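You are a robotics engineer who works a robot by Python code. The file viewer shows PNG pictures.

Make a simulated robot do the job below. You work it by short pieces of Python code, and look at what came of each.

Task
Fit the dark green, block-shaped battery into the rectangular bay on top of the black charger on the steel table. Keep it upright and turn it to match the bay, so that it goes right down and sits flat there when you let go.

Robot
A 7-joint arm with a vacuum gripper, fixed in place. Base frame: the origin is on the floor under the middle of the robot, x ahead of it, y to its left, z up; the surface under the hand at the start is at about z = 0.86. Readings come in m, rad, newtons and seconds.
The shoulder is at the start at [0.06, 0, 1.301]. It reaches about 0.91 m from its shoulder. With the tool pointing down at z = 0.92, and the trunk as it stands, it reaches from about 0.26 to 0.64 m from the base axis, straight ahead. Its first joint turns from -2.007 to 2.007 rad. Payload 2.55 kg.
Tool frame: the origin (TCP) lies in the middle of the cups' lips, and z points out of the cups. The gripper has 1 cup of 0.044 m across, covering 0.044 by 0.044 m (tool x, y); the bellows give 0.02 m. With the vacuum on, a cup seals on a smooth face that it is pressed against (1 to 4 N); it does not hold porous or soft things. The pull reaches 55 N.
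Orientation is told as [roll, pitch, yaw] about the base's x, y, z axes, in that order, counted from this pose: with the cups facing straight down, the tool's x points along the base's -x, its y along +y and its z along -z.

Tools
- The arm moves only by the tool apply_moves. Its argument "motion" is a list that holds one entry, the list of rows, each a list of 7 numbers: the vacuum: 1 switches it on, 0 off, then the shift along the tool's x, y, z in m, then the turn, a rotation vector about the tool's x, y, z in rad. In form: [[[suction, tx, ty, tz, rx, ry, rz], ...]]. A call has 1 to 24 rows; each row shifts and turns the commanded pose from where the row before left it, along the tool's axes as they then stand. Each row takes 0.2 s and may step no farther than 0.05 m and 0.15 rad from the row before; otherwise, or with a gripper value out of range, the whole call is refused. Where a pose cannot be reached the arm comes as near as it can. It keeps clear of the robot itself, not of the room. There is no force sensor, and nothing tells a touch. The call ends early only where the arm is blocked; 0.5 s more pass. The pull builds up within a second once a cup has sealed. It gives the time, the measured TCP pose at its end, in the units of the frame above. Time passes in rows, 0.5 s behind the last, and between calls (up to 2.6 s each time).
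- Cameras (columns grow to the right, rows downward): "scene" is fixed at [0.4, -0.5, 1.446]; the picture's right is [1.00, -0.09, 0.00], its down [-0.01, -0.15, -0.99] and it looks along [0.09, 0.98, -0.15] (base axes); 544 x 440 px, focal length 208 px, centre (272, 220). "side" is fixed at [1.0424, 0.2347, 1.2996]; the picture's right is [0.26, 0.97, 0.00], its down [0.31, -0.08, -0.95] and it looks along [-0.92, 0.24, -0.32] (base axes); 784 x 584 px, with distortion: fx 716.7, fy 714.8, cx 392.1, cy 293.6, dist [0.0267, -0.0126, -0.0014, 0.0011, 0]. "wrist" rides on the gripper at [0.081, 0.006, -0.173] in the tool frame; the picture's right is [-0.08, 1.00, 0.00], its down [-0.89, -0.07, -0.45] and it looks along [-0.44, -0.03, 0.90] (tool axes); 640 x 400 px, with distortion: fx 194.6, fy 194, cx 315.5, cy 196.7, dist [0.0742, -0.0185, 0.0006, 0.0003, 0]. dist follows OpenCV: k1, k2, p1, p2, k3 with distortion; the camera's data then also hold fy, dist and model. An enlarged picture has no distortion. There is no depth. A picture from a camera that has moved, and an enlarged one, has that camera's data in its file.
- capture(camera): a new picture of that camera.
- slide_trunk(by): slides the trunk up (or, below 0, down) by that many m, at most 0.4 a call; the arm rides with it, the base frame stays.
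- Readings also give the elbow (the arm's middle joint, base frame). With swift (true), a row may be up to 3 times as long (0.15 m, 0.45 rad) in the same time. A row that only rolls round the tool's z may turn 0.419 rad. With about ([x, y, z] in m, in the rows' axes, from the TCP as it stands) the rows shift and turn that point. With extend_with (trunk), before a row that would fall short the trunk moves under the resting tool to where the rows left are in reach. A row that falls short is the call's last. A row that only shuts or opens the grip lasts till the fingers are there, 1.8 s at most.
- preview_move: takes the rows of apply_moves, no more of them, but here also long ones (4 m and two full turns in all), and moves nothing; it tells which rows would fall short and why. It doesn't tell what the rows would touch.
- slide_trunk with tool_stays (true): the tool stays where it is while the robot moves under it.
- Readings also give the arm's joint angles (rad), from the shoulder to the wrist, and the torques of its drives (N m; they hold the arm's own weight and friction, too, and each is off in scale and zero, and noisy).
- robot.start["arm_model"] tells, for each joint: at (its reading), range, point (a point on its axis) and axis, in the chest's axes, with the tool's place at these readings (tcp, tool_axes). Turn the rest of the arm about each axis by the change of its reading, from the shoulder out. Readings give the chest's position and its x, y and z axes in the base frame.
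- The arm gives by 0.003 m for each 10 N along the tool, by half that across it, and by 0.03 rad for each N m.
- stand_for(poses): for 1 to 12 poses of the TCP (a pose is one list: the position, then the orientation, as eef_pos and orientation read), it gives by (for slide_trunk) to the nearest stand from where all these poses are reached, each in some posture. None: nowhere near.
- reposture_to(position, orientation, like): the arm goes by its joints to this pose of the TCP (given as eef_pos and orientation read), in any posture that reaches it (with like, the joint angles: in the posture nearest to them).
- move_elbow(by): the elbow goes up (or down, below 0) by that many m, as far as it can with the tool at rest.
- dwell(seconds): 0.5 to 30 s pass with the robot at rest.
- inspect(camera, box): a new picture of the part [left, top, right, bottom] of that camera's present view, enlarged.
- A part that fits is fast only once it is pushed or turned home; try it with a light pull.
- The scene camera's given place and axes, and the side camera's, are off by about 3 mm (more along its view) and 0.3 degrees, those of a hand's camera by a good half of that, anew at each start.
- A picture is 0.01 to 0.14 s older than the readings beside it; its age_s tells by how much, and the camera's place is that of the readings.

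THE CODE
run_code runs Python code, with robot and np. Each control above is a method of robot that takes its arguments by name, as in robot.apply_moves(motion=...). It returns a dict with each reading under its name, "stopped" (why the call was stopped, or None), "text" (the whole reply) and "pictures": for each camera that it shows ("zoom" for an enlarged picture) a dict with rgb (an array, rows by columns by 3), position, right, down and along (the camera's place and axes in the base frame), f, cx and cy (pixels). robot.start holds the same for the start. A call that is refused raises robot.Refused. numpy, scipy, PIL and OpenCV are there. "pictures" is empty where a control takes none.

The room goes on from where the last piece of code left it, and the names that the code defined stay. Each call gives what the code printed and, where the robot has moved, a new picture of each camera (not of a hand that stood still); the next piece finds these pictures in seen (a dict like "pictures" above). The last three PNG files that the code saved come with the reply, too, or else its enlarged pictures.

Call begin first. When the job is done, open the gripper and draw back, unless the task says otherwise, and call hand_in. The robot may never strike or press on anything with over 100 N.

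Request:
begin()

```text
The code runs in /workdir/runs/start0.
time_s: 0.0
eef_pos: [0.3524, 0.1842, 1.1844]
orientation: [-0.002, 0.001, 0.0]
joint angles: [-0.56, 0.098, -0.002, 2.089, 0.0, 0.958, 0.56]
joint torques: [0.53, -6.9, -7.96, -5.22, -0.03, 0.1, -0.06]
elbow: [0.1169, 0.0346, 1.6119]
trunk travel left (down, up): [-0.853, 0.137]
chest position: [-0.0001, 0.0024, 1.2997]
chest axes: [[1.0, 0.0004, -0.0002], [-0.0004, 1.0, -0.0017], [0.0002, 0.0017, 1.0]]
at 0 s; pictures: scene, wrist, side
```

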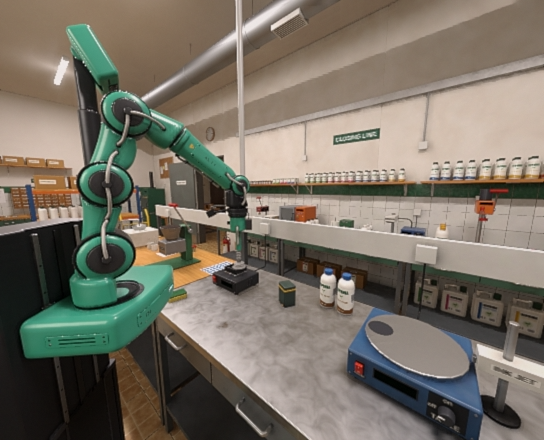

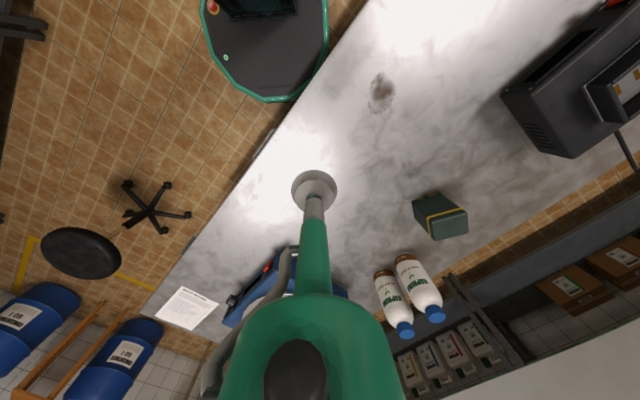

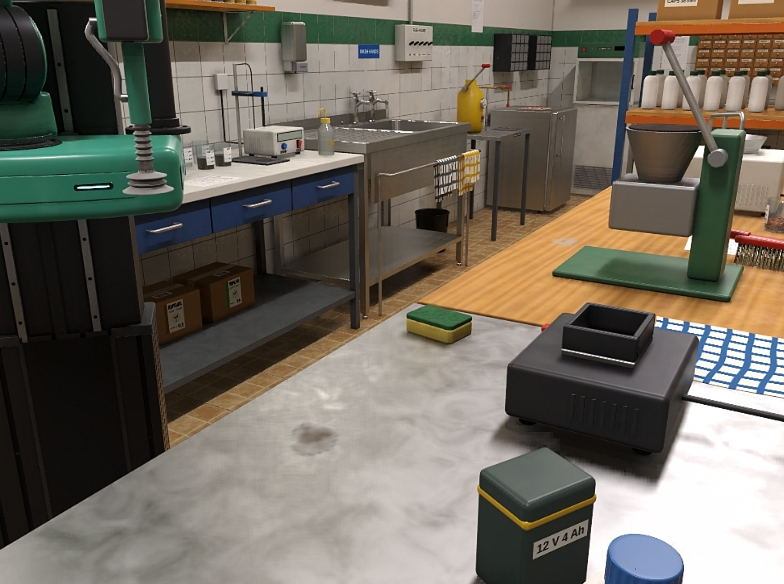

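```python
import json
from PIL import Image
s=robot.start
print({k:(v if k not in('pictures','text') else None) for k,v in s.items()})
for k,p in s['pictures'].items():
    print(k,{a:(b if a!='rgb' else b.shape) for a,b in p.items()})
r=robot.inspect(camera='side',box=[480,270,720,470]); Image.fromarray(r['pictures']['zoom']['rgb']).save('a.png'); print({a:(b if a!='rgb' else b.shape) for a,b in r['pictures']['zoom'].items()})
r=robot.inspect(camera='side',box=[440,424,640,584]); Image.fromarray(r['pictures']['zoom']['rgb']).save('b.png')
r=robot.inspect(camera='scene',box=[200,230,320,320]); Image.fromarray(r['pictures']['zoom']['rgb']).save('c.png')
```

```text
{'stopped': None, 'text': None, 'time_s': 0.0, 'eef_pos': [0.3524, 0.1842, 1.1844], 'orientation': [-0.002, 0.001, 0.0], 'joint angles': [-0.56, 0.098, -0.002, 2.089, 0.0, 0.958, 0.56], 'joint torques': [0.53, -6.9, -7.96, -5.22, -0.03, 0.1, -0.06], 'elbow': [0.1169, 0.0346, 1.6119], 'trunk travel left (down, up)': [-0.853, 0.137], 'chest position': [-0.0001, 0.0024, 1.2997], 'chest axes': [[1.0, 0.0004, -0.0002], [-0.0004, 1.0, -0.0017], [0.0002, 0.0017, 1.0]], 'pictures': None, 'arm_model': {'at': [-0.5606, 0.09704, -0.00262, 2.08933, 0.00052, 0.95749, 0.5599], 'range': [[-1.95477, 1.95477], [-0.31416, 2.70526], [-0.45379, 1.65806], [0.03491, 2.56563], [-2.86234, 2.86234], [-2.00713, 0.95993], [-3.00197, 3.00197]], 'point': [[0.0598, -0.002, -0.0998], [0.0598, -0.0022, 0.0002], [0.0726, 0.0056, 0.1564], [0.1152, 0.0322, 0.3092], [0.2028, 0.0872, 0.2803], [0.3518, 0.1809, 0.1568], [0.3518, 0.181, 0.0868]], 'axis': [[0.0002, 0.0017, -1.0], [-0.5317, 0.8469, 0.0013], [-0.5317, 0.8469, 0.0013], [-0.5317, 0.8469, 0.0013], [0.6928, 0.4358, -0.5745], [-0.5314, 0.8471, 0.0018], [0.0002, 0.0022, -1.0]], 'slides': [False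, False, False, False, False, False, False], 'tcp': [0.3518, 0.1815, -0.1162], 'tool_axes': [[-1.0, -0.0004, -0.0002], [-0.0004, 1.0, 0.0022], [0.0002, 0.0022, -1.0]]}}
scene {'position': array([ 0.4  , -0.5  ,  1.446]), 'right': array([ 0.9957, -0.0927,  0.    ]), 'down': array([-0.014 , -0.1508, -0.9885]), 'along': array([ 0.0916,  0.9842, -0.1514]), 'f': 208.2, 'cx': 272.0, 'cy': 220.0, 'age_s': 0.132, 'rgb': (440, 544, 3)}
wrist {'position': array([0.272 , 0.1928, 1.3574]), 'right': array([ 0.0803,  0.9967, -0.002 ]), 'down': array([ 0.8926, -0.0711,  0.4451]), 'along': array([ 0.4436, -0.0375, -0.8954]), 'f': 194.6, 'cx': 315.5, 'cy': 196.7, 'fy': 194.0, 'dist': array([ 0.0742, -0.0185,  0.0006,  0.0003,  0.    ]), 'model': 'radial', 'age_s': 0.108, 'rgb': (400, 640, 3)}
side {'position': array([1.0424, 0.2347, 1.2996]), 'right': array([0.2552, 0.9669, 0.    ]), 'down': array([ 0.3073, -0.0811, -0.9481]), 'along': array([-0.9168,  0.242 , -0.3178]), 'f': 716.7, 'cx': 392.1, 'cy': 293.6, 'fy': 714.8, 'dist': array([ 0.0267, -0.0126, -0.0014,  0.0011,  0.    ]), 'model': 'radial', 'age_s': 0.11, 'rgb': (584, 784, 3)}
{'position': array([1.0424, 0.2347, 1.2996]), 'right': array([0.2552, 0.9669, 0.    ]), 'down': array([ 0.3073, -0.0811, -0.9481]), 'along': array([-0.9168,  0.242 , -0.3178]), 'f': 2092.1, 'cx': -211.5, 'cy': 69.0, 'age_s': 0.11, 'rgb': (585, 784, 3)}
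at 0 s; pictures: a.png, b.png, c.png
```

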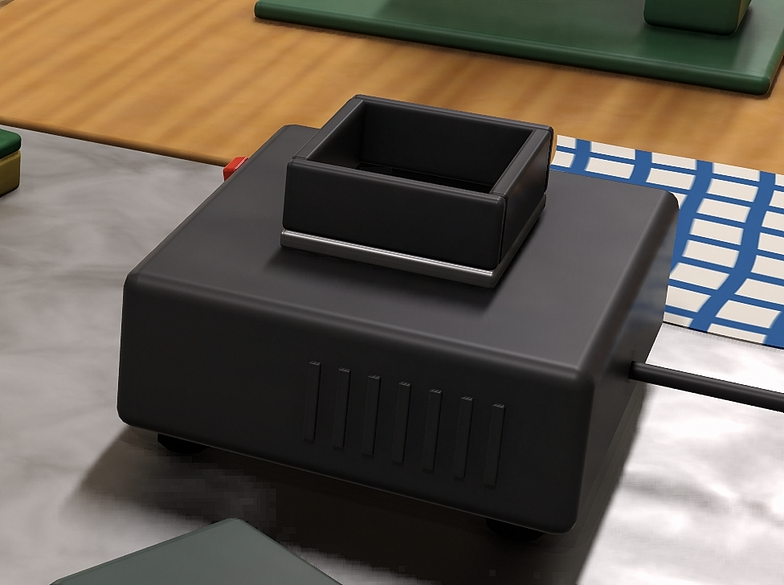

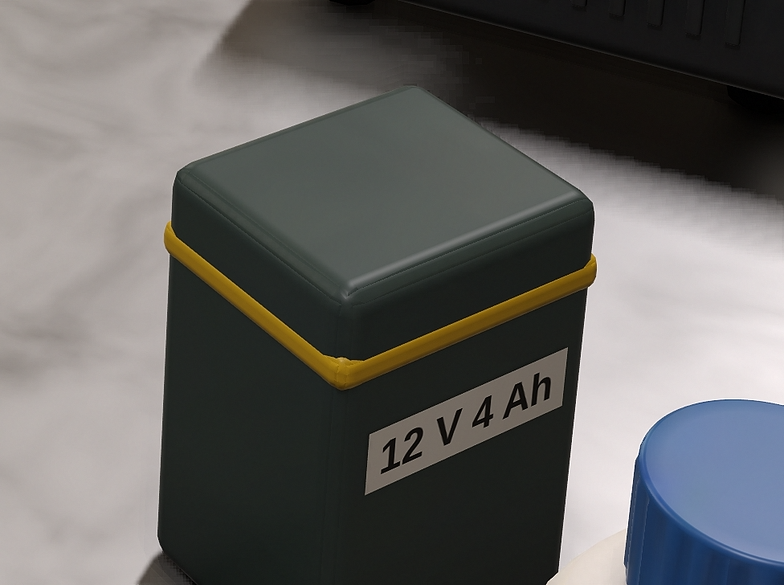

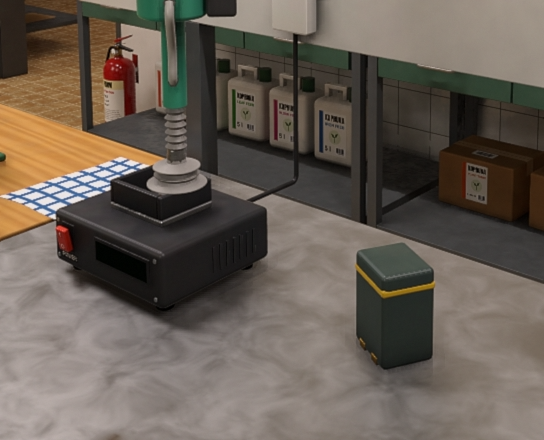

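```python
import cv2
from scipy.spatial.transform import Rotation as Rot
def ray(p,u,v):
    f=p['f']; fy=p.get('fy',f)
    if 'dist' in p and p['dist'] is not None:
        K=np.array([[f,0,p['cx']],[0,fy,p['cy']],[0,0,1]])
        x,y=cv2.undistortPoints(np.array([[[u,v]]],float),K,np.array(p['dist'],float))[0,0]
    else: x,y=(u-p['cx'])/f,(v-p['cy'])/fy
    d=np.array(p['along'])+x*np.array(p['right'])+y*np.array(p['down'])
    return np.array(p['position']),d/np.linalg.norm(d)
def proj(p,X):
    X=np.atleast_2d(X)-np.array(p['position'])
    c=np.stack([X@p['right'],X@p['down'],X@p['along']],1)
    f=p['f']; fy=p.get('fy',f)
    K=np.array([[f,0,p['cx']],[0,fy,p['cy']],[0,0,1]])
    return cv2.projectPoints(c,np.zeros(3),np.zeros(3),K,np.array(p.get('dist',np.zeros(5)),float))[0][:,0]
def tri(rays):
    A=np.zeros((3,3));b=np.zeros(3)
    for o,d in rays:
        M=np.eye(3)-np.outer(d,d);A+=M;b+=M@o
    X=np.linalg.solve(A,b)
    return X,[np.linalg.norm(np.cross(X-o,d)) for o,d in rays]
def onz(p,u,v,z):
    o,d=ray(p,u,v);return o+d*(z-o[2])/d[2]
np.set_printoptions(precision=4,suppress=True)
P=s['pictures']
print('bat',tri([ray(P['side'],537,478),ray(P['scene'],287,286),ray(P['wrist'],448,224)]))
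print('bay',tri([ray(P['side'],609,319),ray(P['scene'],235.5,267.5)]))
r=robot.inspect(camera='wrist',box=[480,0,640,170]); Image.fromarray(r['pictures']['zoom']['rgb']).save('a.png')
r=robot.inspect(camera='wrist',box=[390,170,490,260]); Image.fromarray(r['pictures']['zoom']['rgb']).save('b.png')
r=robot.inspect(camera='scene',box=[262,270,312,315]); Image.fromarray(r['pictures']['zoom']['rgb']).save('c.png')
```

```text
bat (array([0.5675, 0.4851, 0.957 ]), [np.float64(0.0029531415886375916), np.float64(0.0031978946184100837), np.float64(0.0005063274543196429)])
bay (array([0.2911, 0.7148, 0.9766]), [np.float64(0.004359554234055609), np.float64(0.0043595542340555205)])
at 0 s; pictures: a.png, b.png, c.png
```

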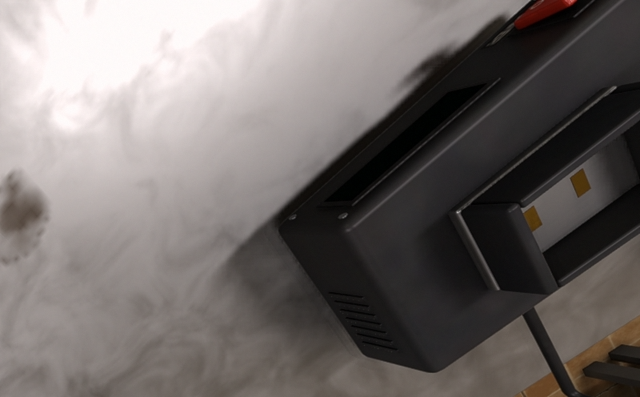

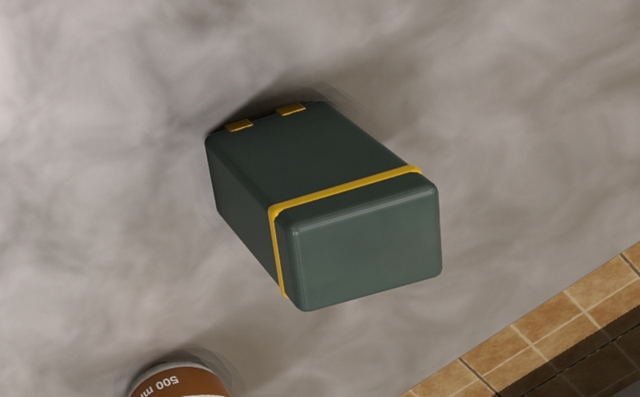

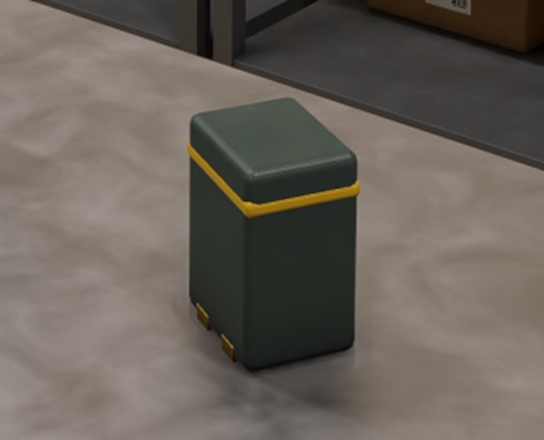

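```python
for poses in ([[0.5675,0.485,0.95,0,0,0.7],[0.29,0.715,0.98,0,0,1.2]],
              [[0.5675,0.485,0.95,0,0,0.7],[0.29,0.715,0.98,0,0,1.2],[0.5675,0.485,1.12,0,0,0.7],[0.29,0.715,1.12,0,0,1.2]],
              [[0.5675,0.485,0.95,0,0,0.7],[0.31,0.75,0.98,0,0,1.2],[0.5675,0.485,1.12,0,0,0.7],[0.31,0.75,1.12,0,0,1.2]]):
    r=robot.stand_for(poses=poses); print(r['text'])
r=robot.inspect(camera='scene',box=[0,200,220,400]); Image.fromarray(r['pictures']['zoom']['rgb']).save('a.png')
r=robot.inspect(camera='scene',box=[150,120,400,330]); Image.fromarray(r['pictures']['zoom']['rgb']).save('b.png')
r=robot.inspect(camera='wrist',box=[170,0,400,140]); Image.fromarray(r['pictures']['zoom']['rgb']).save('c.png')
```

```text
by: None
by: None
by: None
at 0 s; pictures: scene, wrist, side, a.png, b.png, c.png
```

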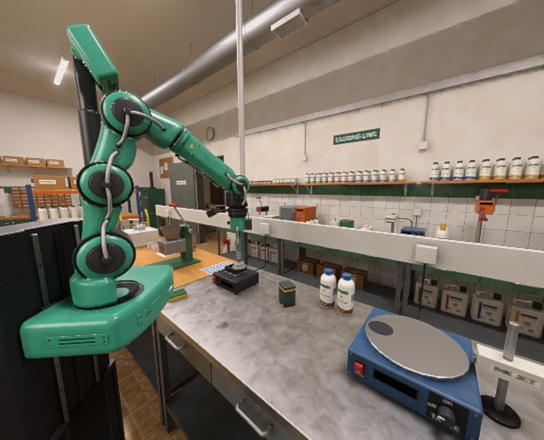

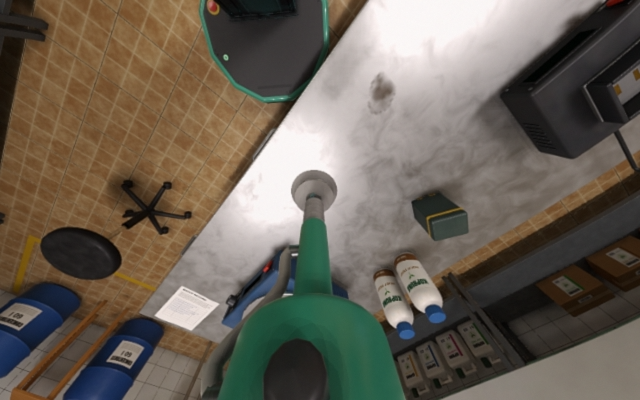

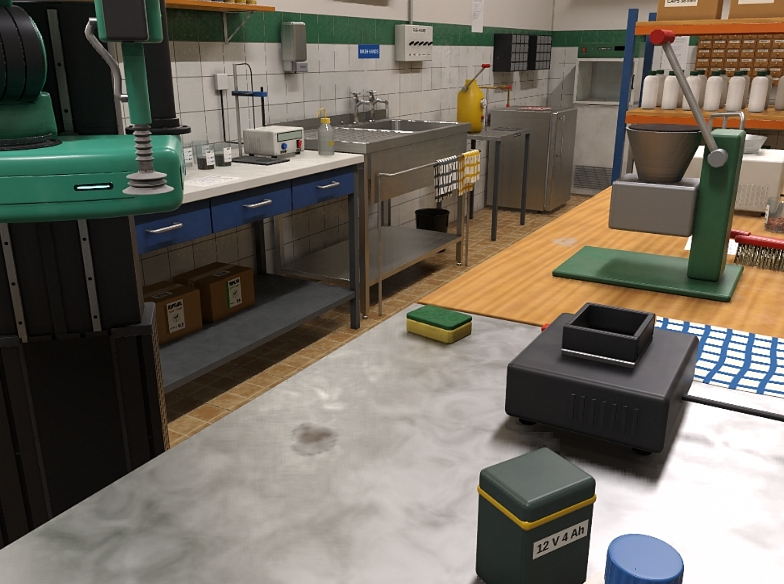

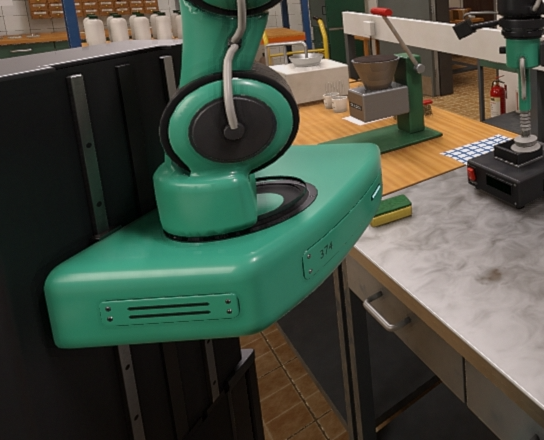

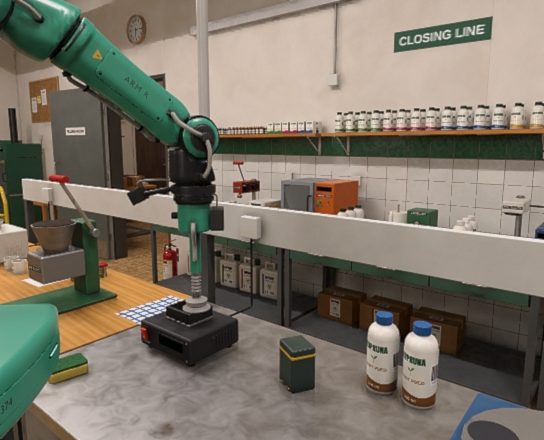

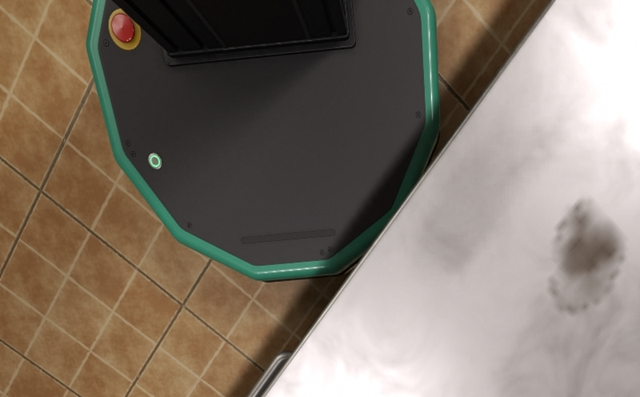

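```python
W=P['wrist']
for uv in [(365,0),(275,128),(140,312),(640,150),(445,275)]: print(uv,onz(W,*uv,0.86))
# battery top corners and bay rim corners from enlarged side pictures
zb=robot.inspect(camera='side',box=[440,424,640,584])['pictures']['zoom']
zc=robot.inspect(camera='side',box=[480,270,720,470])['pictures']['zoom']
zw=robot.inspect(camera='wrist',box=[390,170,490,260])['pictures']['zoom']
zs=robot.inspect(camera='scene',box=[262,270,312,315])['pictures']['zoom']
for a,b,c in [((174,172),(287,218),(247,176)),((412,82),(437,182),(190,115)),((594,198),(442,276),(292,96)),((346,298),(302,312),(358,154))]:
    print(tri([ray(zb,*a),ray(zw,*b),ray(zs,*c)]))
for uv in [(287,160),(357,95),(553,128),(505,198)]: print('rim',onz(zc,*uv,0.977))
for name,p in (('bat',[0.5675,0.485,0.957]),('bay',[0.29,0.715,1.04])):
    az=np.arctan2(p[1],p[0]-0.06)
    for lean in (0,0.1,0.2,0.3,0.4,0.5,0.6):
        r=robot.stand_for(poses=[p+[0,-lean,az]]); print(name,lean,r['text'])
```

```text
(365, 0) [0.1232 0.2947 0.86  ]
(275, 128) [0.3261 0.0897 0.86  ]
(140, 312) [ 0.949 -0.524  0.86 ]
(640, 150) [0.4546 0.9543 0.86  ]
(445, 275) [0.851  0.5877 0.86  ]
(array([0.5488, 0.4416, 0.9637]), [np.float64(0.0008222262710912713), np.float64(0.0012100550233093896), np.float64(0.00160028626312931)])
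(array([0.5294, 0.5123, 0.9655]), [np.float64(0.0006426495287917996), np.float64(0.0008799243937026735), np.float64(0.0006589808894091035)])
(array([0.5881, 0.5281, 0.9671]), [np.float64(0.0008389676018766167), np.float64(0.002105533603649603), np.float64(0.00197034808634774)])
(array([0.6089, 0.4573, 0.9669]), [np.float64(0.0004976139799858503), np.float64(0.0010136074929210784), np.float64(0.001088625877616945)])
rim [0.2853 0.656  0.977 ]
rim [0.2166 0.7278 0.977 ]
rim [0.2794 0.79   0.977 ]
rim [0.3475 0.7218 0.977 ]
bat 0 by: None
bat 0.1 by: None
bat 0.2 by: None
bat 0.3 by: None
bat 0.4 by: -0.1
bat 0.5 by: -0.1
bat 0.6 by: -0.1
bay 0 by: None
bay 0.1 by: None
bay 0.2 by: None
bay 0.3 by: None
bay 0.4 by: None
bay 0.5 by: None
bay 0.6 by: 0.0
at 0 s; pictures: scene, wrist, side, 016_zoom.png, 017_zoom.png, 018_zoom.png
```

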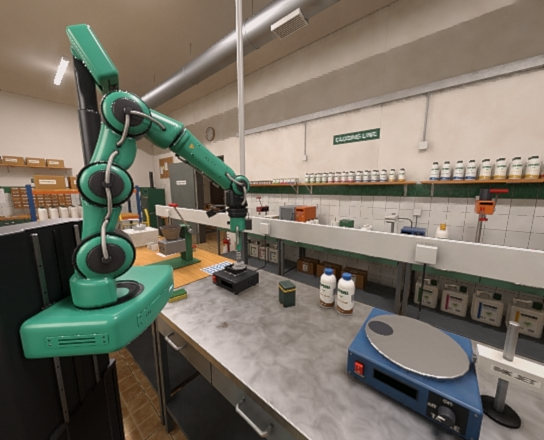

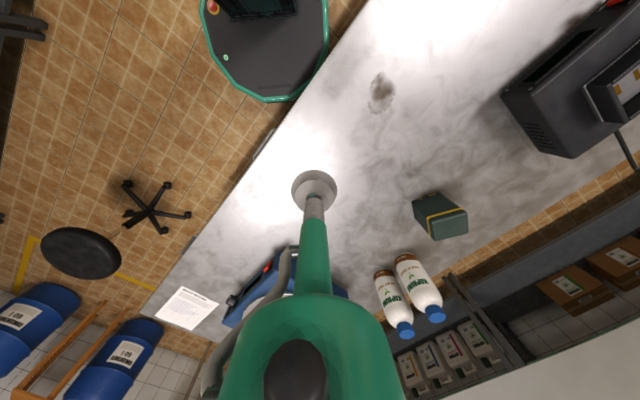

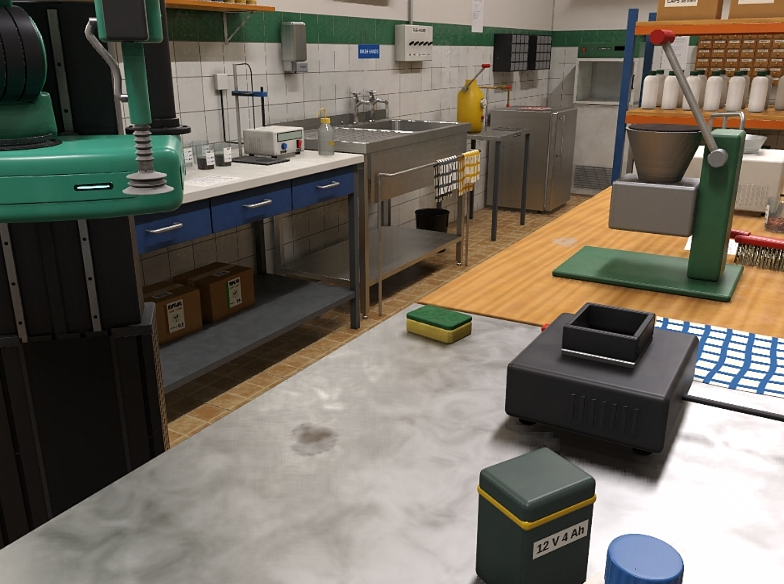

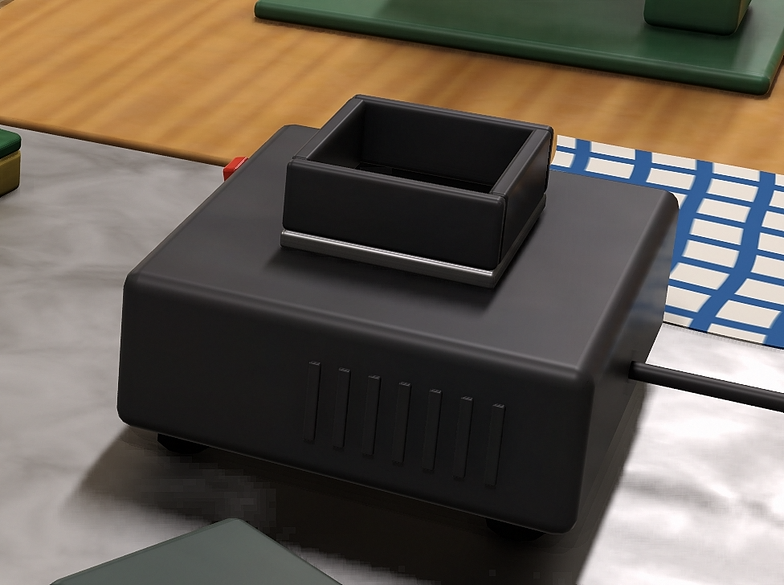

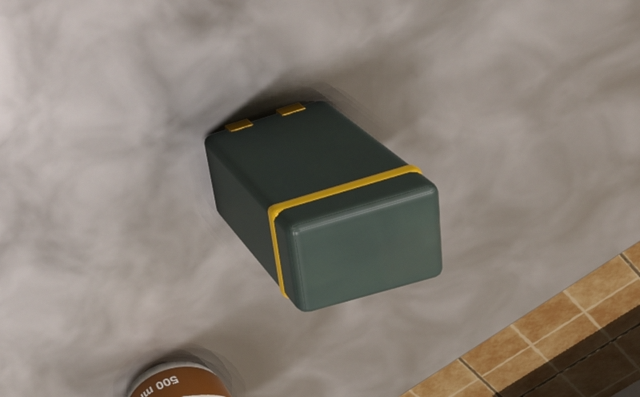

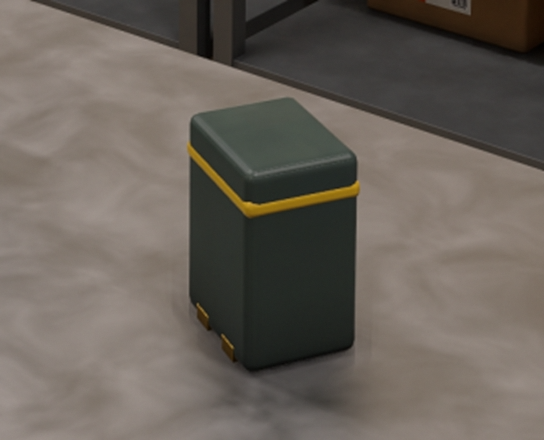

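```python
from scipy.optimize import least_squares
AM=s['arm_model']; q0=np.array(AM['at']); RNG=np.array(AM['range'])
PT=np.array(AM['point']); AX=np.array(AM['axis']); AX/=np.linalg.norm(AX,axis=1)[:,None]
TA=np.array(AM['tool_axes']).T
def fk(q,chest):
    R=np.eye(3);t=np.zeros(3);pts=[]
    for i in range(7):
        pts.append(R@PT[i]+t+chest)
        Ri=Rot.from_rotvec(AX[i]*(q[i]-q0[i])).as_matrix()
        t=t+R@(PT[i]-Ri@PT[i]);R=R@Ri
    return R@np.array(AM['tcp'])+t+chest,R@TA,np.array(pts)
R0=np.diag([-1.,1,-1])
def o2R(o): return Rot.from_euler('xyz',o).as_matrix()@R0
def R2o(R): return Rot.from_matrix(R@R0.T).as_euler('xyz')
def toolR(az,down=0.,roll=0.):
    # z along azimuth az, pitched down; x (camera side) up at roll 0
    z=np.array([np.cos(az)*np.cos(down),np.sin(az)*np.cos(down),-np.sin(down)])
    x=np.array([np.cos(az)*np.sin(down),np.sin(az)*np.sin(down),np.cos(down)])
    return np.stack([x,np.cross(z,x),z],1)@Rot.from_rotvec([0,0,roll]).as_matrix()
def ik(p,R,chest,seed):
    seed=np.clip(np.array(seed,float),RNG[:,0]+1e-3,RNG[:,1]-1e-3)
    def f(q):
        a,b,_=fk(q,chest)
        return np.r_[a-p,0.3*Rot.from_matrix(b@R.T).as_rotvec(),1e-3*(q-seed)]
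    r=least_squares(f,seed,bounds=(RNG[:,0],RNG[:,1]))
    return r.x,np.linalg.norm(r.fun[:6])
D=np.radians
for cz in (1.30,1.2,1.1):
  for nm,p,az in (('pre',[0.49,0.464,0.92],15),('bat',[0.539,0.477,0.92],15),('up',[0.539,0.477,1.08],15),('baytop',[0.259,0.70,1.08],45),('bay',[0.259,0.70,1.0],45)):
    for sg in (1,-1):
        q,e=ik(np.array(p),toolR(D(az)),np.array([0,0,cz]),[-1.1,0.9,0.3,1.3,0,-0.9,2.7*sg])
        if e<1e-3: print(cz,nm,q.round(2),round(e,4))
r=robot.inspect(camera='scene',box=[190,160,290,280]); Image.fromarray(r['pictures']['zoom']['rgb']).save('a.png');print({a:(b if a!='rgb' else b.shape) for a,b in r['pictures']['zoom'].items()})
r=robot.inspect(camera='side',box=[20,0,290,210]); Image.fromarray(r['pictures']['zoom']['rgb']).save('b.png');print({a:(b if a!='rgb' else b.shape) for a,b in r['pictures']['zoom'].items()})
```

```text
1.3 pre [-1.17  1.61  0.3   0.9   0.94 -1.37  2.88] 0.0
1.3 bat [-1.09  1.73  0.19  0.76  0.88 -1.27  2.79] 0.0
1.3 up [-1.09  1.09  0.37  1.25  0.87 -1.29  2.82] 0.0
1.3 baytop [-1.56  1.24  0.26  1.06  0.86 -1.17  2.72] 0.0
1.3 bay [-1.56  1.55  0.18  0.84  0.86 -1.17  2.71] 0.0
1.2 pre [-1.17  1.21  0.42  1.21  0.93 -1.39  2.9 ] 0.0
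1.2 bat [-1.09  1.29  0.35  1.1   0.86 -1.3   2.84] 0.0
1.2 up [-1.09  0.82  0.36  1.45  0.89 -1.22  2.74] 0.0
1.2 baytop [-1.56  0.96  0.27  1.26  0.89 -1.12  2.65] 0.0
1.2 bay [-1.56  1.18  0.27  1.11  0.86 -1.17  2.71] 0.0
1.1 pre [-1.17  0.89  0.43  1.45  0.94 -1.35  2.85] 0.0
1.1 bat [-1.09  0.97  0.38  1.34  0.88 -1.27  2.8 ] 0.0
1.1 up [-1.09  0.61  0.28  1.57  0.95 -1.12  2.6 ] 0.0
1.1 baytop [-1.56  0.75  0.22  1.37  0.95 -1.03  2.51] 0.0
1.1 bay [-1.56  0.92  0.26  1.29  0.9  -1.1   2.63] 0.0
{'position': array([ 0.4  , -0.5  ,  1.446]), 'right': array([ 0.9957, -0.0927,  0.    ]), 'down': array([-0.014 , -0.1508, -0.9885]), 'along': array([ 0.0916,  0.9842, -0.1514]), 'f': 763.4, 'cx': 389.3, 'cy': 220.0, 'age_s': 0.132, 'rgb': (440, 544, 3)}
{'position': array([1.0424, 0.2347, 1.2996]), 'right': array([0.2552, 0.9669, 0.    ]), 'down': array([ 0.3073, -0.0811, -0.9481]), 'along': array([-0.9168,  0.242 , -0.3178]), 'f': 1999.7, 'cx': 1050.3, 'cy': 816.4, 'age_s': 0.11, 'rgb': (585, 784, 3)}
at 0 s; pictures: a.png, b.png
```

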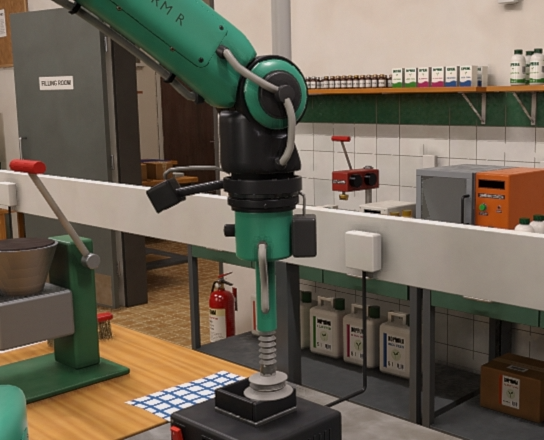

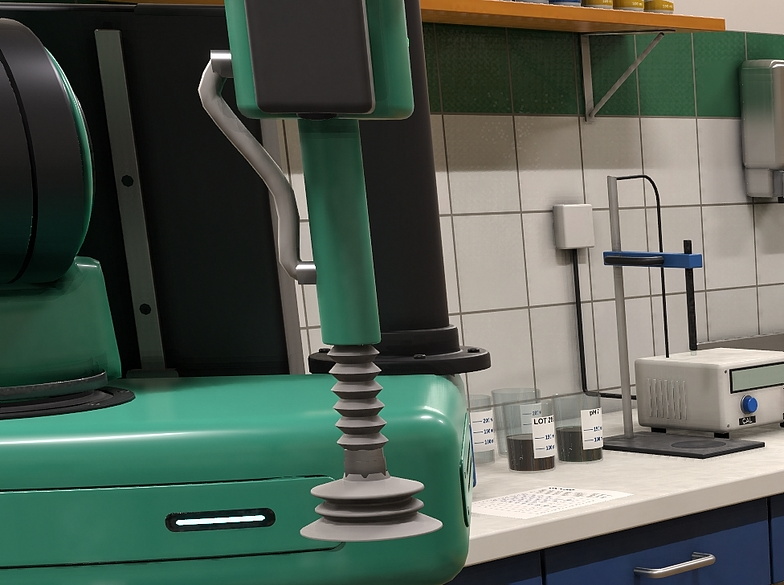

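```python
ST={'r':s}
def upd(r):
    if 'eef_pos' in r: ST['r']=r
    return r
def cur():
    r=ST['r'];return np.array(r['eef_pos']),o2R(r['orientation'])
def rows_to(p0,Ra,p1,Rb,suc,dl=0.03,da=0.1):
    rv=Rot.from_matrix(Ra.T@Rb).as_rotvec()
    n=int(max(1,np.ceil(np.linalg.norm(p1-p0)/dl),np.ceil(np.linalg.norm(rv)/da)))
    rows=[];R=Ra.copy()
    for i in range(n):
        rows.append([suc]+list(map(float,R.T@(p1-p0)/n))+list(map(float,rv/n)))
        R=R@Rot.from_rotvec(rv/n).as_matrix()
    return rows
def show(r):
    p,R=np.array(r['eef_pos']),o2R(r['orientation'])
    z=R[:,2]
    print('t',r['time_s'],'pos',p,'az %.2f down %.2f roll %.2f'%(np.degrees(np.arctan2(z[1],z[0])),np.degrees(-np.arcsin(z[2])),np.degrees(np.arctan2(-R[2,1],R[2,0]))),'q',r['joint angles'],'tau',r['joint torques'],'chest',r['chest position'][2],'stopped',r['stopped'])
def run(rows):
    for i in range(0,len(rows),24):
        r=upd(robot.apply_moves(motion=[rows[i:i+24]]))
        if r['stopped']: print(r['text']);break
    show(r);return r
def go(p,R,suc=0,dl=0.03,da=0.1):
    p0,Ra=cur();return run(rows_to(p0,Ra,np.array(p,float),R,suc,dl,da))
def prev(way,suc=0):
    p0,Ra=cur();rows=[]
    for p,R in way:
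        rows+=rows_to(p0,Ra,np.array(p,float),R,suc,0.1,0.3);p0,Ra=np.array(p,float),R
    print(robot.preview_move(motion=[rows])['text'])
A=([0.37,0.2,1.18],toolR(D(70),D(90)))
B=([0.47,0.40,1.12],toolR(D(35),D(50),-0.4))
C=([0.24,0.62,1.10],toolR(D(60),D(50),-0.3))
for p,R in (A,B,C): print(ik(np.array(p),R,np.array([0,0,1.3]),[-0.8,0.5,0.2,1.6,0,0.3,2.6]))
prev([A,B,C])
```

```text
(array([-0.5783,  0.2679, -0.1814,  2.0955, -0.0016,  0.9599,  2.4991]), np.float64(0.0002417532515616632))
(array([-0.8471,  0.5434, -0.0821,  2.0321,  1.3442, -0.1556,  1.5818]), np.float64(0.00010193542905298875))
(array([-1.3767,  0.7679, -0.0894,  1.7026,  1.9733, -0.2281,  1.1148]), np.float64(0.00010049370005710392))
would fall short: row 10, 11, 12, 13, 14 (row 10: joint 7 at its end (1 is at the shoulder); short by 0.065 m and 0.209 rad; another posture of the arm reaches the last pose; with extend_with the robot looks for a place from which the rows are in reach)
at 0 s; pictures: scene, wrist, side
```

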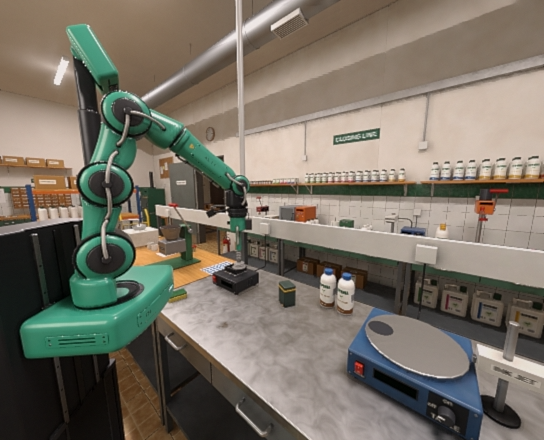

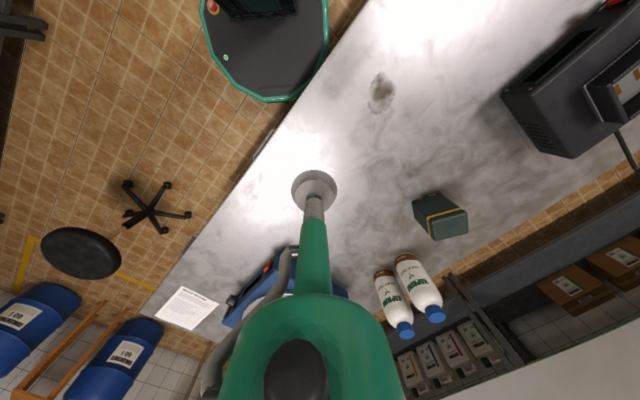

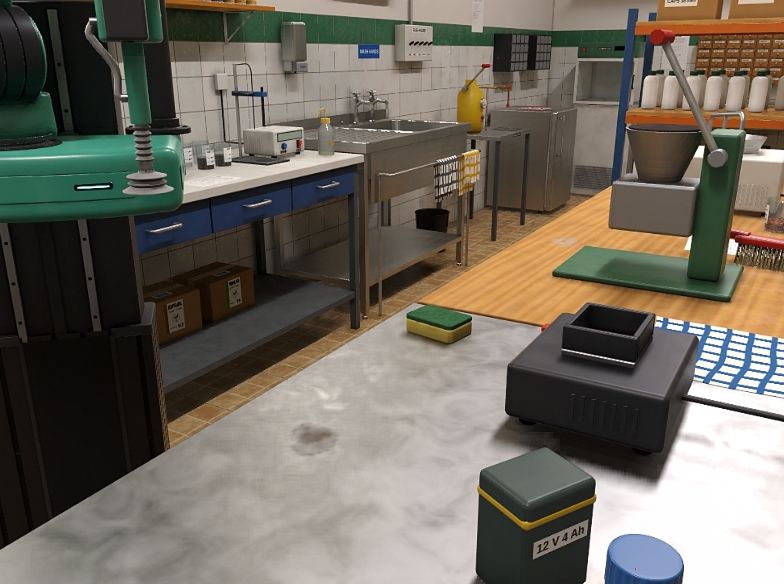

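```python
pB=np.array([0.50,0.42,1.12]);RB=toolR(D(18),D(25))
q,e=ik(pB,RB,np.array([0,0,1.3]),[-1.0,0.8,0.2,1.5,0.9,-0.8,2.5]);print(q,e)
qs=np.array(s['joint angles'])
for t in np.linspace(0,1,6): print(fk(qs+(q-qs)*t,np.array([0,0,1.3]))[0])
r=upd(robot.reposture_to(position=list(pB),orientation=list(R2o(RB)),like=list(q)));show(r)
```

```text
[-1.0359  0.5845  0.2988  1.8022  0.9549 -0.8239  2.732 ] 2.949644567324538e-06
[0.3517 0.1811 1.1834]
[0.3888 0.2878 1.1553]
[0.4239 0.3712 1.1403]
[0.4577 0.4221 1.1309]
[0.4856 0.4373 1.1234]
[0.5  0.42 1.12]
t 3.8 pos [0.5006 0.4217 1.1197] az 17.87 down 25.08 roll -0.19 q [-1.031, 0.51, 0.443, 1.728, 0.949, -0.822, 2.731] tau [0.62, -11.62, -10.16, -3.15, -0.24, -0.77, -0.04] chest 1.3045 stopped None
at 4 s; pictures: scene, wrist, side
```

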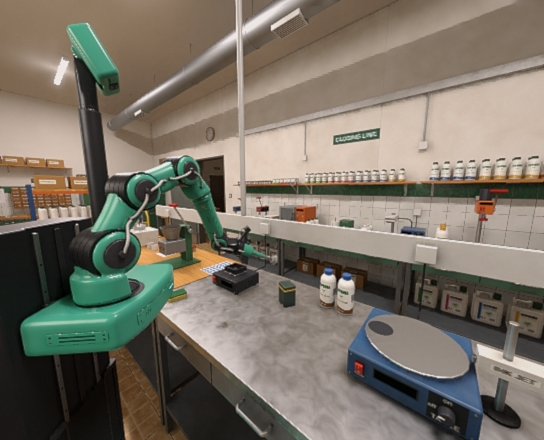

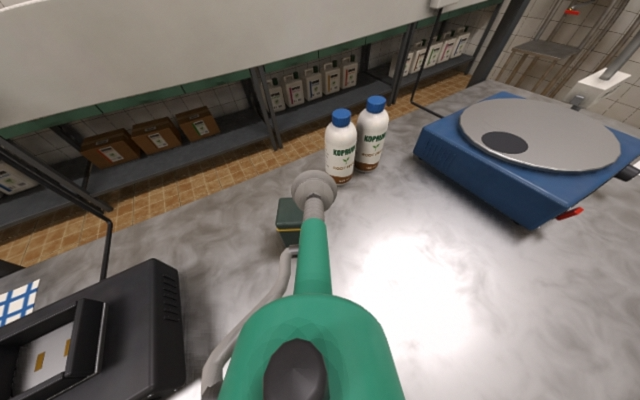

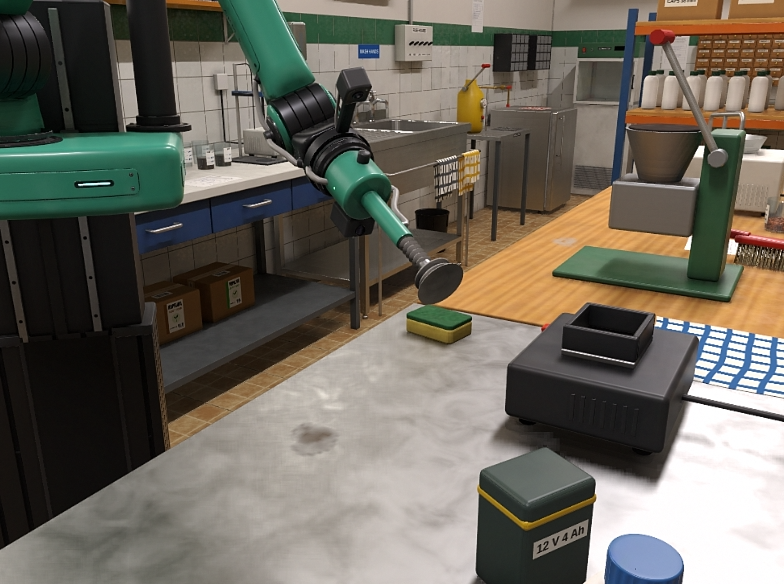

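```python
V={}
def box_around(p,pts,m=0.15,asp=None):
    uv=proj(p,pts);lo=uv.min(0);hi=uv.max(0);c=(lo+hi)/2;h=(hi-lo)/2*(1+m)
    H,Wd=p['rgb'].shape[:2]
    return [int(max(0,c[0]-h[0])),int(max(0,c[1]-h[1])),int(min(Wd,c[0]+h[0])),int(min(H,c[1]+h[1]))]
def cube(c,az,a,b,z0,z1):
    n=np.array([np.cos(az),np.sin(az),0]);l=np.array([-np.sin(az),np.cos(az),0])
    return np.array([np.array([c[0],c[1],z])+n*i*a/2+l*j*b/2 for z in(z0,z1) for i,j in((-1,-1),(-1,1),(1,1),(1,-1))])
def zoom(name,cam,pts,m=0.15,save=True):
    p=robot.capture(camera=cam)['pictures'][cam]
    V[name+'_full']=p
    z=robot.inspect(camera=cam,box=box_around(p,pts,m))['pictures']['zoom']
    V[name]=z
    if save: Image.fromarray(z['rgb']).save(name+'.png')
    return z
BAY=cube([0.282,0.724],D(45),0.09,0.1,0.94,0.977)
BAT=cube([0.5688,0.485],D(15),0.066,0.078,0.86,0.968)
w=[([0.40,0.58,1.12],toolR(D(40),D(25))),([0.36,0.69,1.05],toolR(D(45),D(25)))]
prev(w)
for p,R in w: go(p,R)
zoom('bay1','wrist',BAY);
```

```text
every row is in reach
t 5.8 pos [0.3972 0.579  1.1216] az 40.01 down 25.14 roll -0.05 q [-1.227, 0.604, 0.417, 1.553, 0.808, -0.684, 2.702] tau [0.82, -12.8, -10.97, -4.18, -0.26, -0.75, -0.03] chest 1.3045 stopped None
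t 7.3 pos [0.3616 0.6893 1.05  ] az 45.01 down 24.74 roll -0.00 q [-1.33, 1.042, 0.29, 1.119, 0.953, -0.614, 2.536] tau [0.5, -14.91, -11.8, -5.12, -0.28, -0.68, -0.03] chest 1.3048 stopped None
at 7 s; pictures: scene, wrist, side, bay1.png
```

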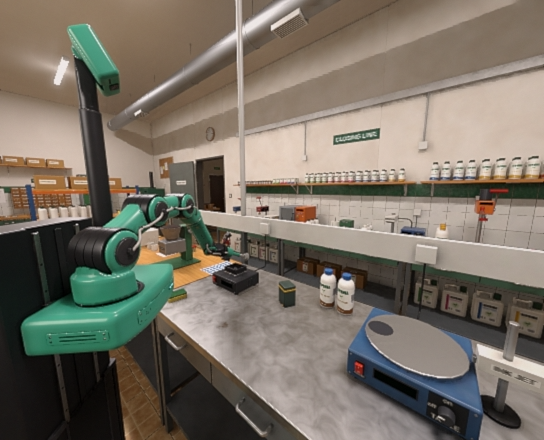

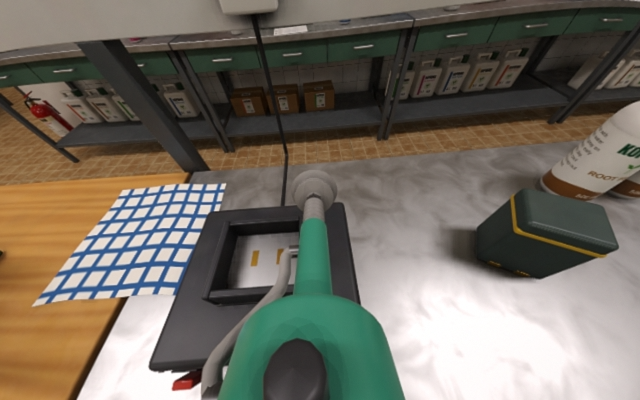

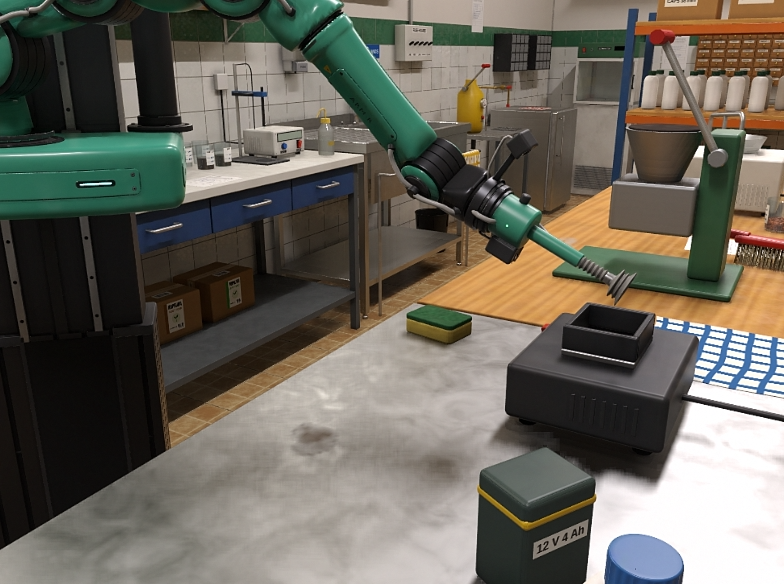

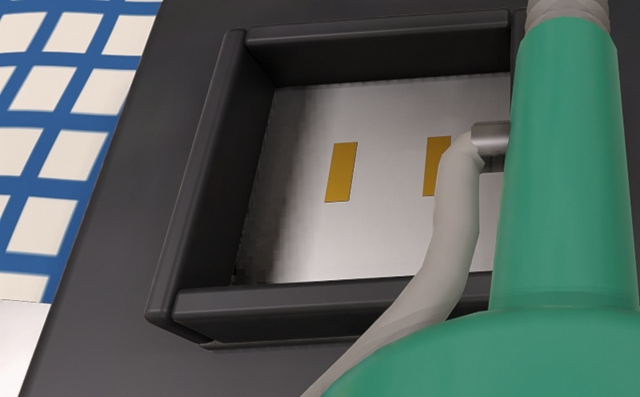

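```python
go([0.405,0.665,1.05],toolR(D(45),D(25)))
zoom('bay2','wrist',BAY);
zoom('bat2','wrist',BAT);
go([0.265,0.78,1.06],toolR(D(52),D(25)))
zoom('bay3','wrist',BAY);
```

```text
t 8.2 pos [0.4054 0.6657 1.0479] az 45.15 down 24.85 roll 0.13 q [-1.234, 0.991, 0.344, 1.141, 0.787, -0.585, 2.646] tau [0.04, -14.53, -12.25, -5.24, -0.16, -0.91, -0.07] chest 1.3046 stopped None
t 10.6 pos [0.2667 0.7778 1.0613] az 51.90 down 25.26 roll 0.08 q [-1.477, 1.283, 0.082, 0.866, 1.306, -0.529, 2.145] tau [0.65, -16.58, -12.38, -5.65, -0.32, -0.34, -0.05] chest 1.3042 stopped None
at 11 s; pictures: scene, wrist, side, bay2.png, bat2.png, bay3.png
```

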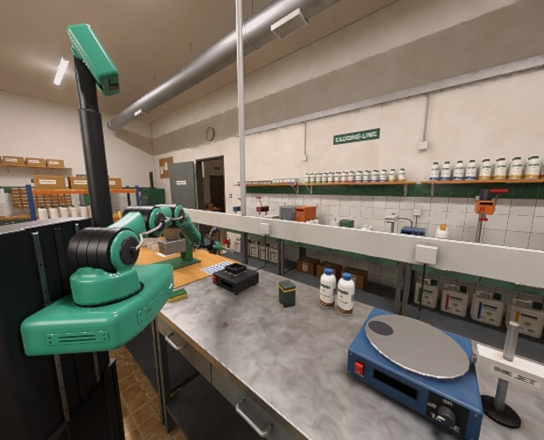

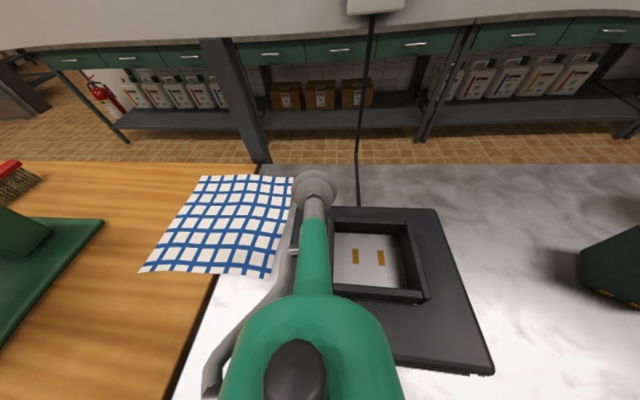

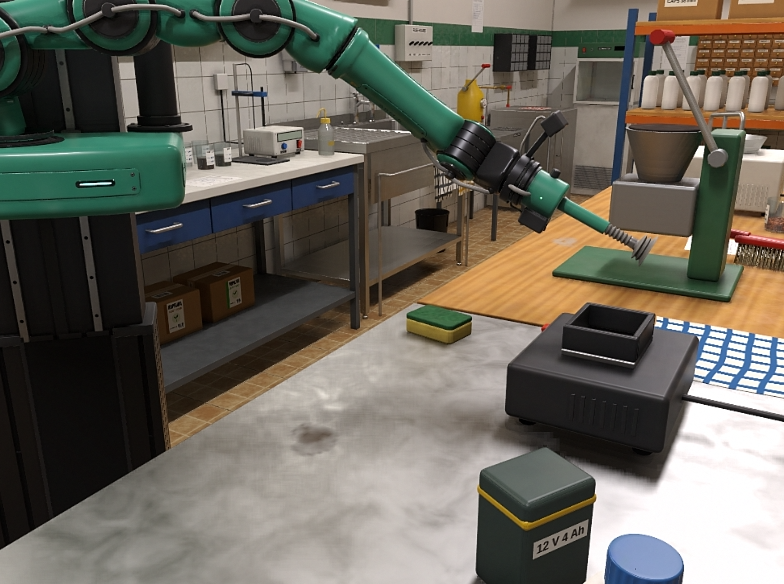

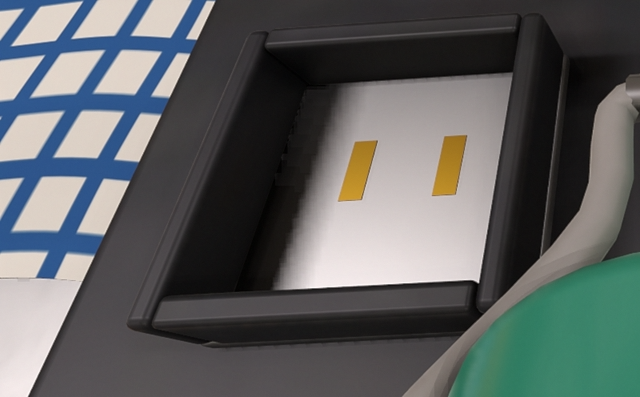

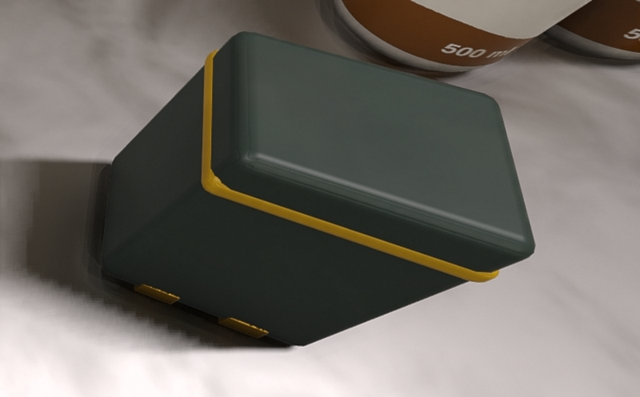

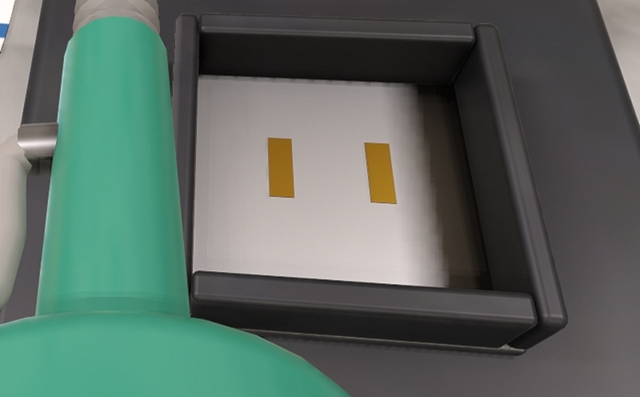

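```python
V['sbay']=zc;V['sbat']=zb;V['wbat0']=zw;V['cbat']=zs
p2=[(355,141),(377,141),(361,200),(338,201),(445,136),(467,135),(456,194),(432,195)]
p3=[(268,138),(291,139),(294,197),(269,196),(364,143),(388,143),(397,203),(371,202)]
p1=[(334,143),(357,142),(349,201),(325,202)]
X=[]
for i in range(8):
    rs=[ray(V['bay2'],*p2[i]),ray(V['bay3'],*p3[i])]+([ray(V['bay1'],*p1[i])] if i<4 else [])
    x,e=tri(rs);X.append(x);print(x,np.array(e))
X=np.array(X);print(X.mean(0));d=X[:4].mean(0)-X[4:].mean(0);print(np.degrees(np.arctan2(d[1],d[0])),np.linalg.norm(d))
def bright(im,g=0.55): return (255*(im/255.)**g).astype(np.uint8)
def big(name,k=2,g=0.55,lines=(),out=None,crop=None):
    p=V[name];im=cv2.resize(bright(p['rgb'],g),None,fx=k,fy=k,interpolation=cv2.INTER_CUBIC)
    for pts,col in lines:
        uv=(proj(p,pts)+0.5)*k-0.5
        cv2.polylines(im,[np.round(uv*16).astype(np.int32)],len(pts)>2,col,1,cv2.LINE_AA,4)
    if crop: im=im[crop[1]*k:crop[3]*k,crop[0]*k:crop[2]*k]
    Image.fromarray(im).save((out or name+'_b')+'.png')
big('bay2');big('bay3');big('sbay')
```

```text
[0.2876 0.7432 0.9556] [0.001  0.0007 0.0013]
[0.2931 0.7377 0.9551] [0.0009 0.0005 0.0013]
[0.2792 0.7236 0.955 ] [0.0008 0.0004 0.0011]
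[0.2736 0.7293 0.9549] [0.0008 0.0005 0.0011]
[0.3109 0.7207 0.9538] [0.0004 0.0004]
[0.3165 0.7152 0.9539] [0.0001 0.0001]
[0.3025 0.7007 0.9542] [0.0002 0.0002]
[0.2968 0.7064 0.9543] [0.0004 0.0004]
[0.295  0.7221 0.9546]
135.78057334115667 0.032555885721135124
at 11 s; pictures: bay2_b.png, bay3_b.png, sbay_b.png
```

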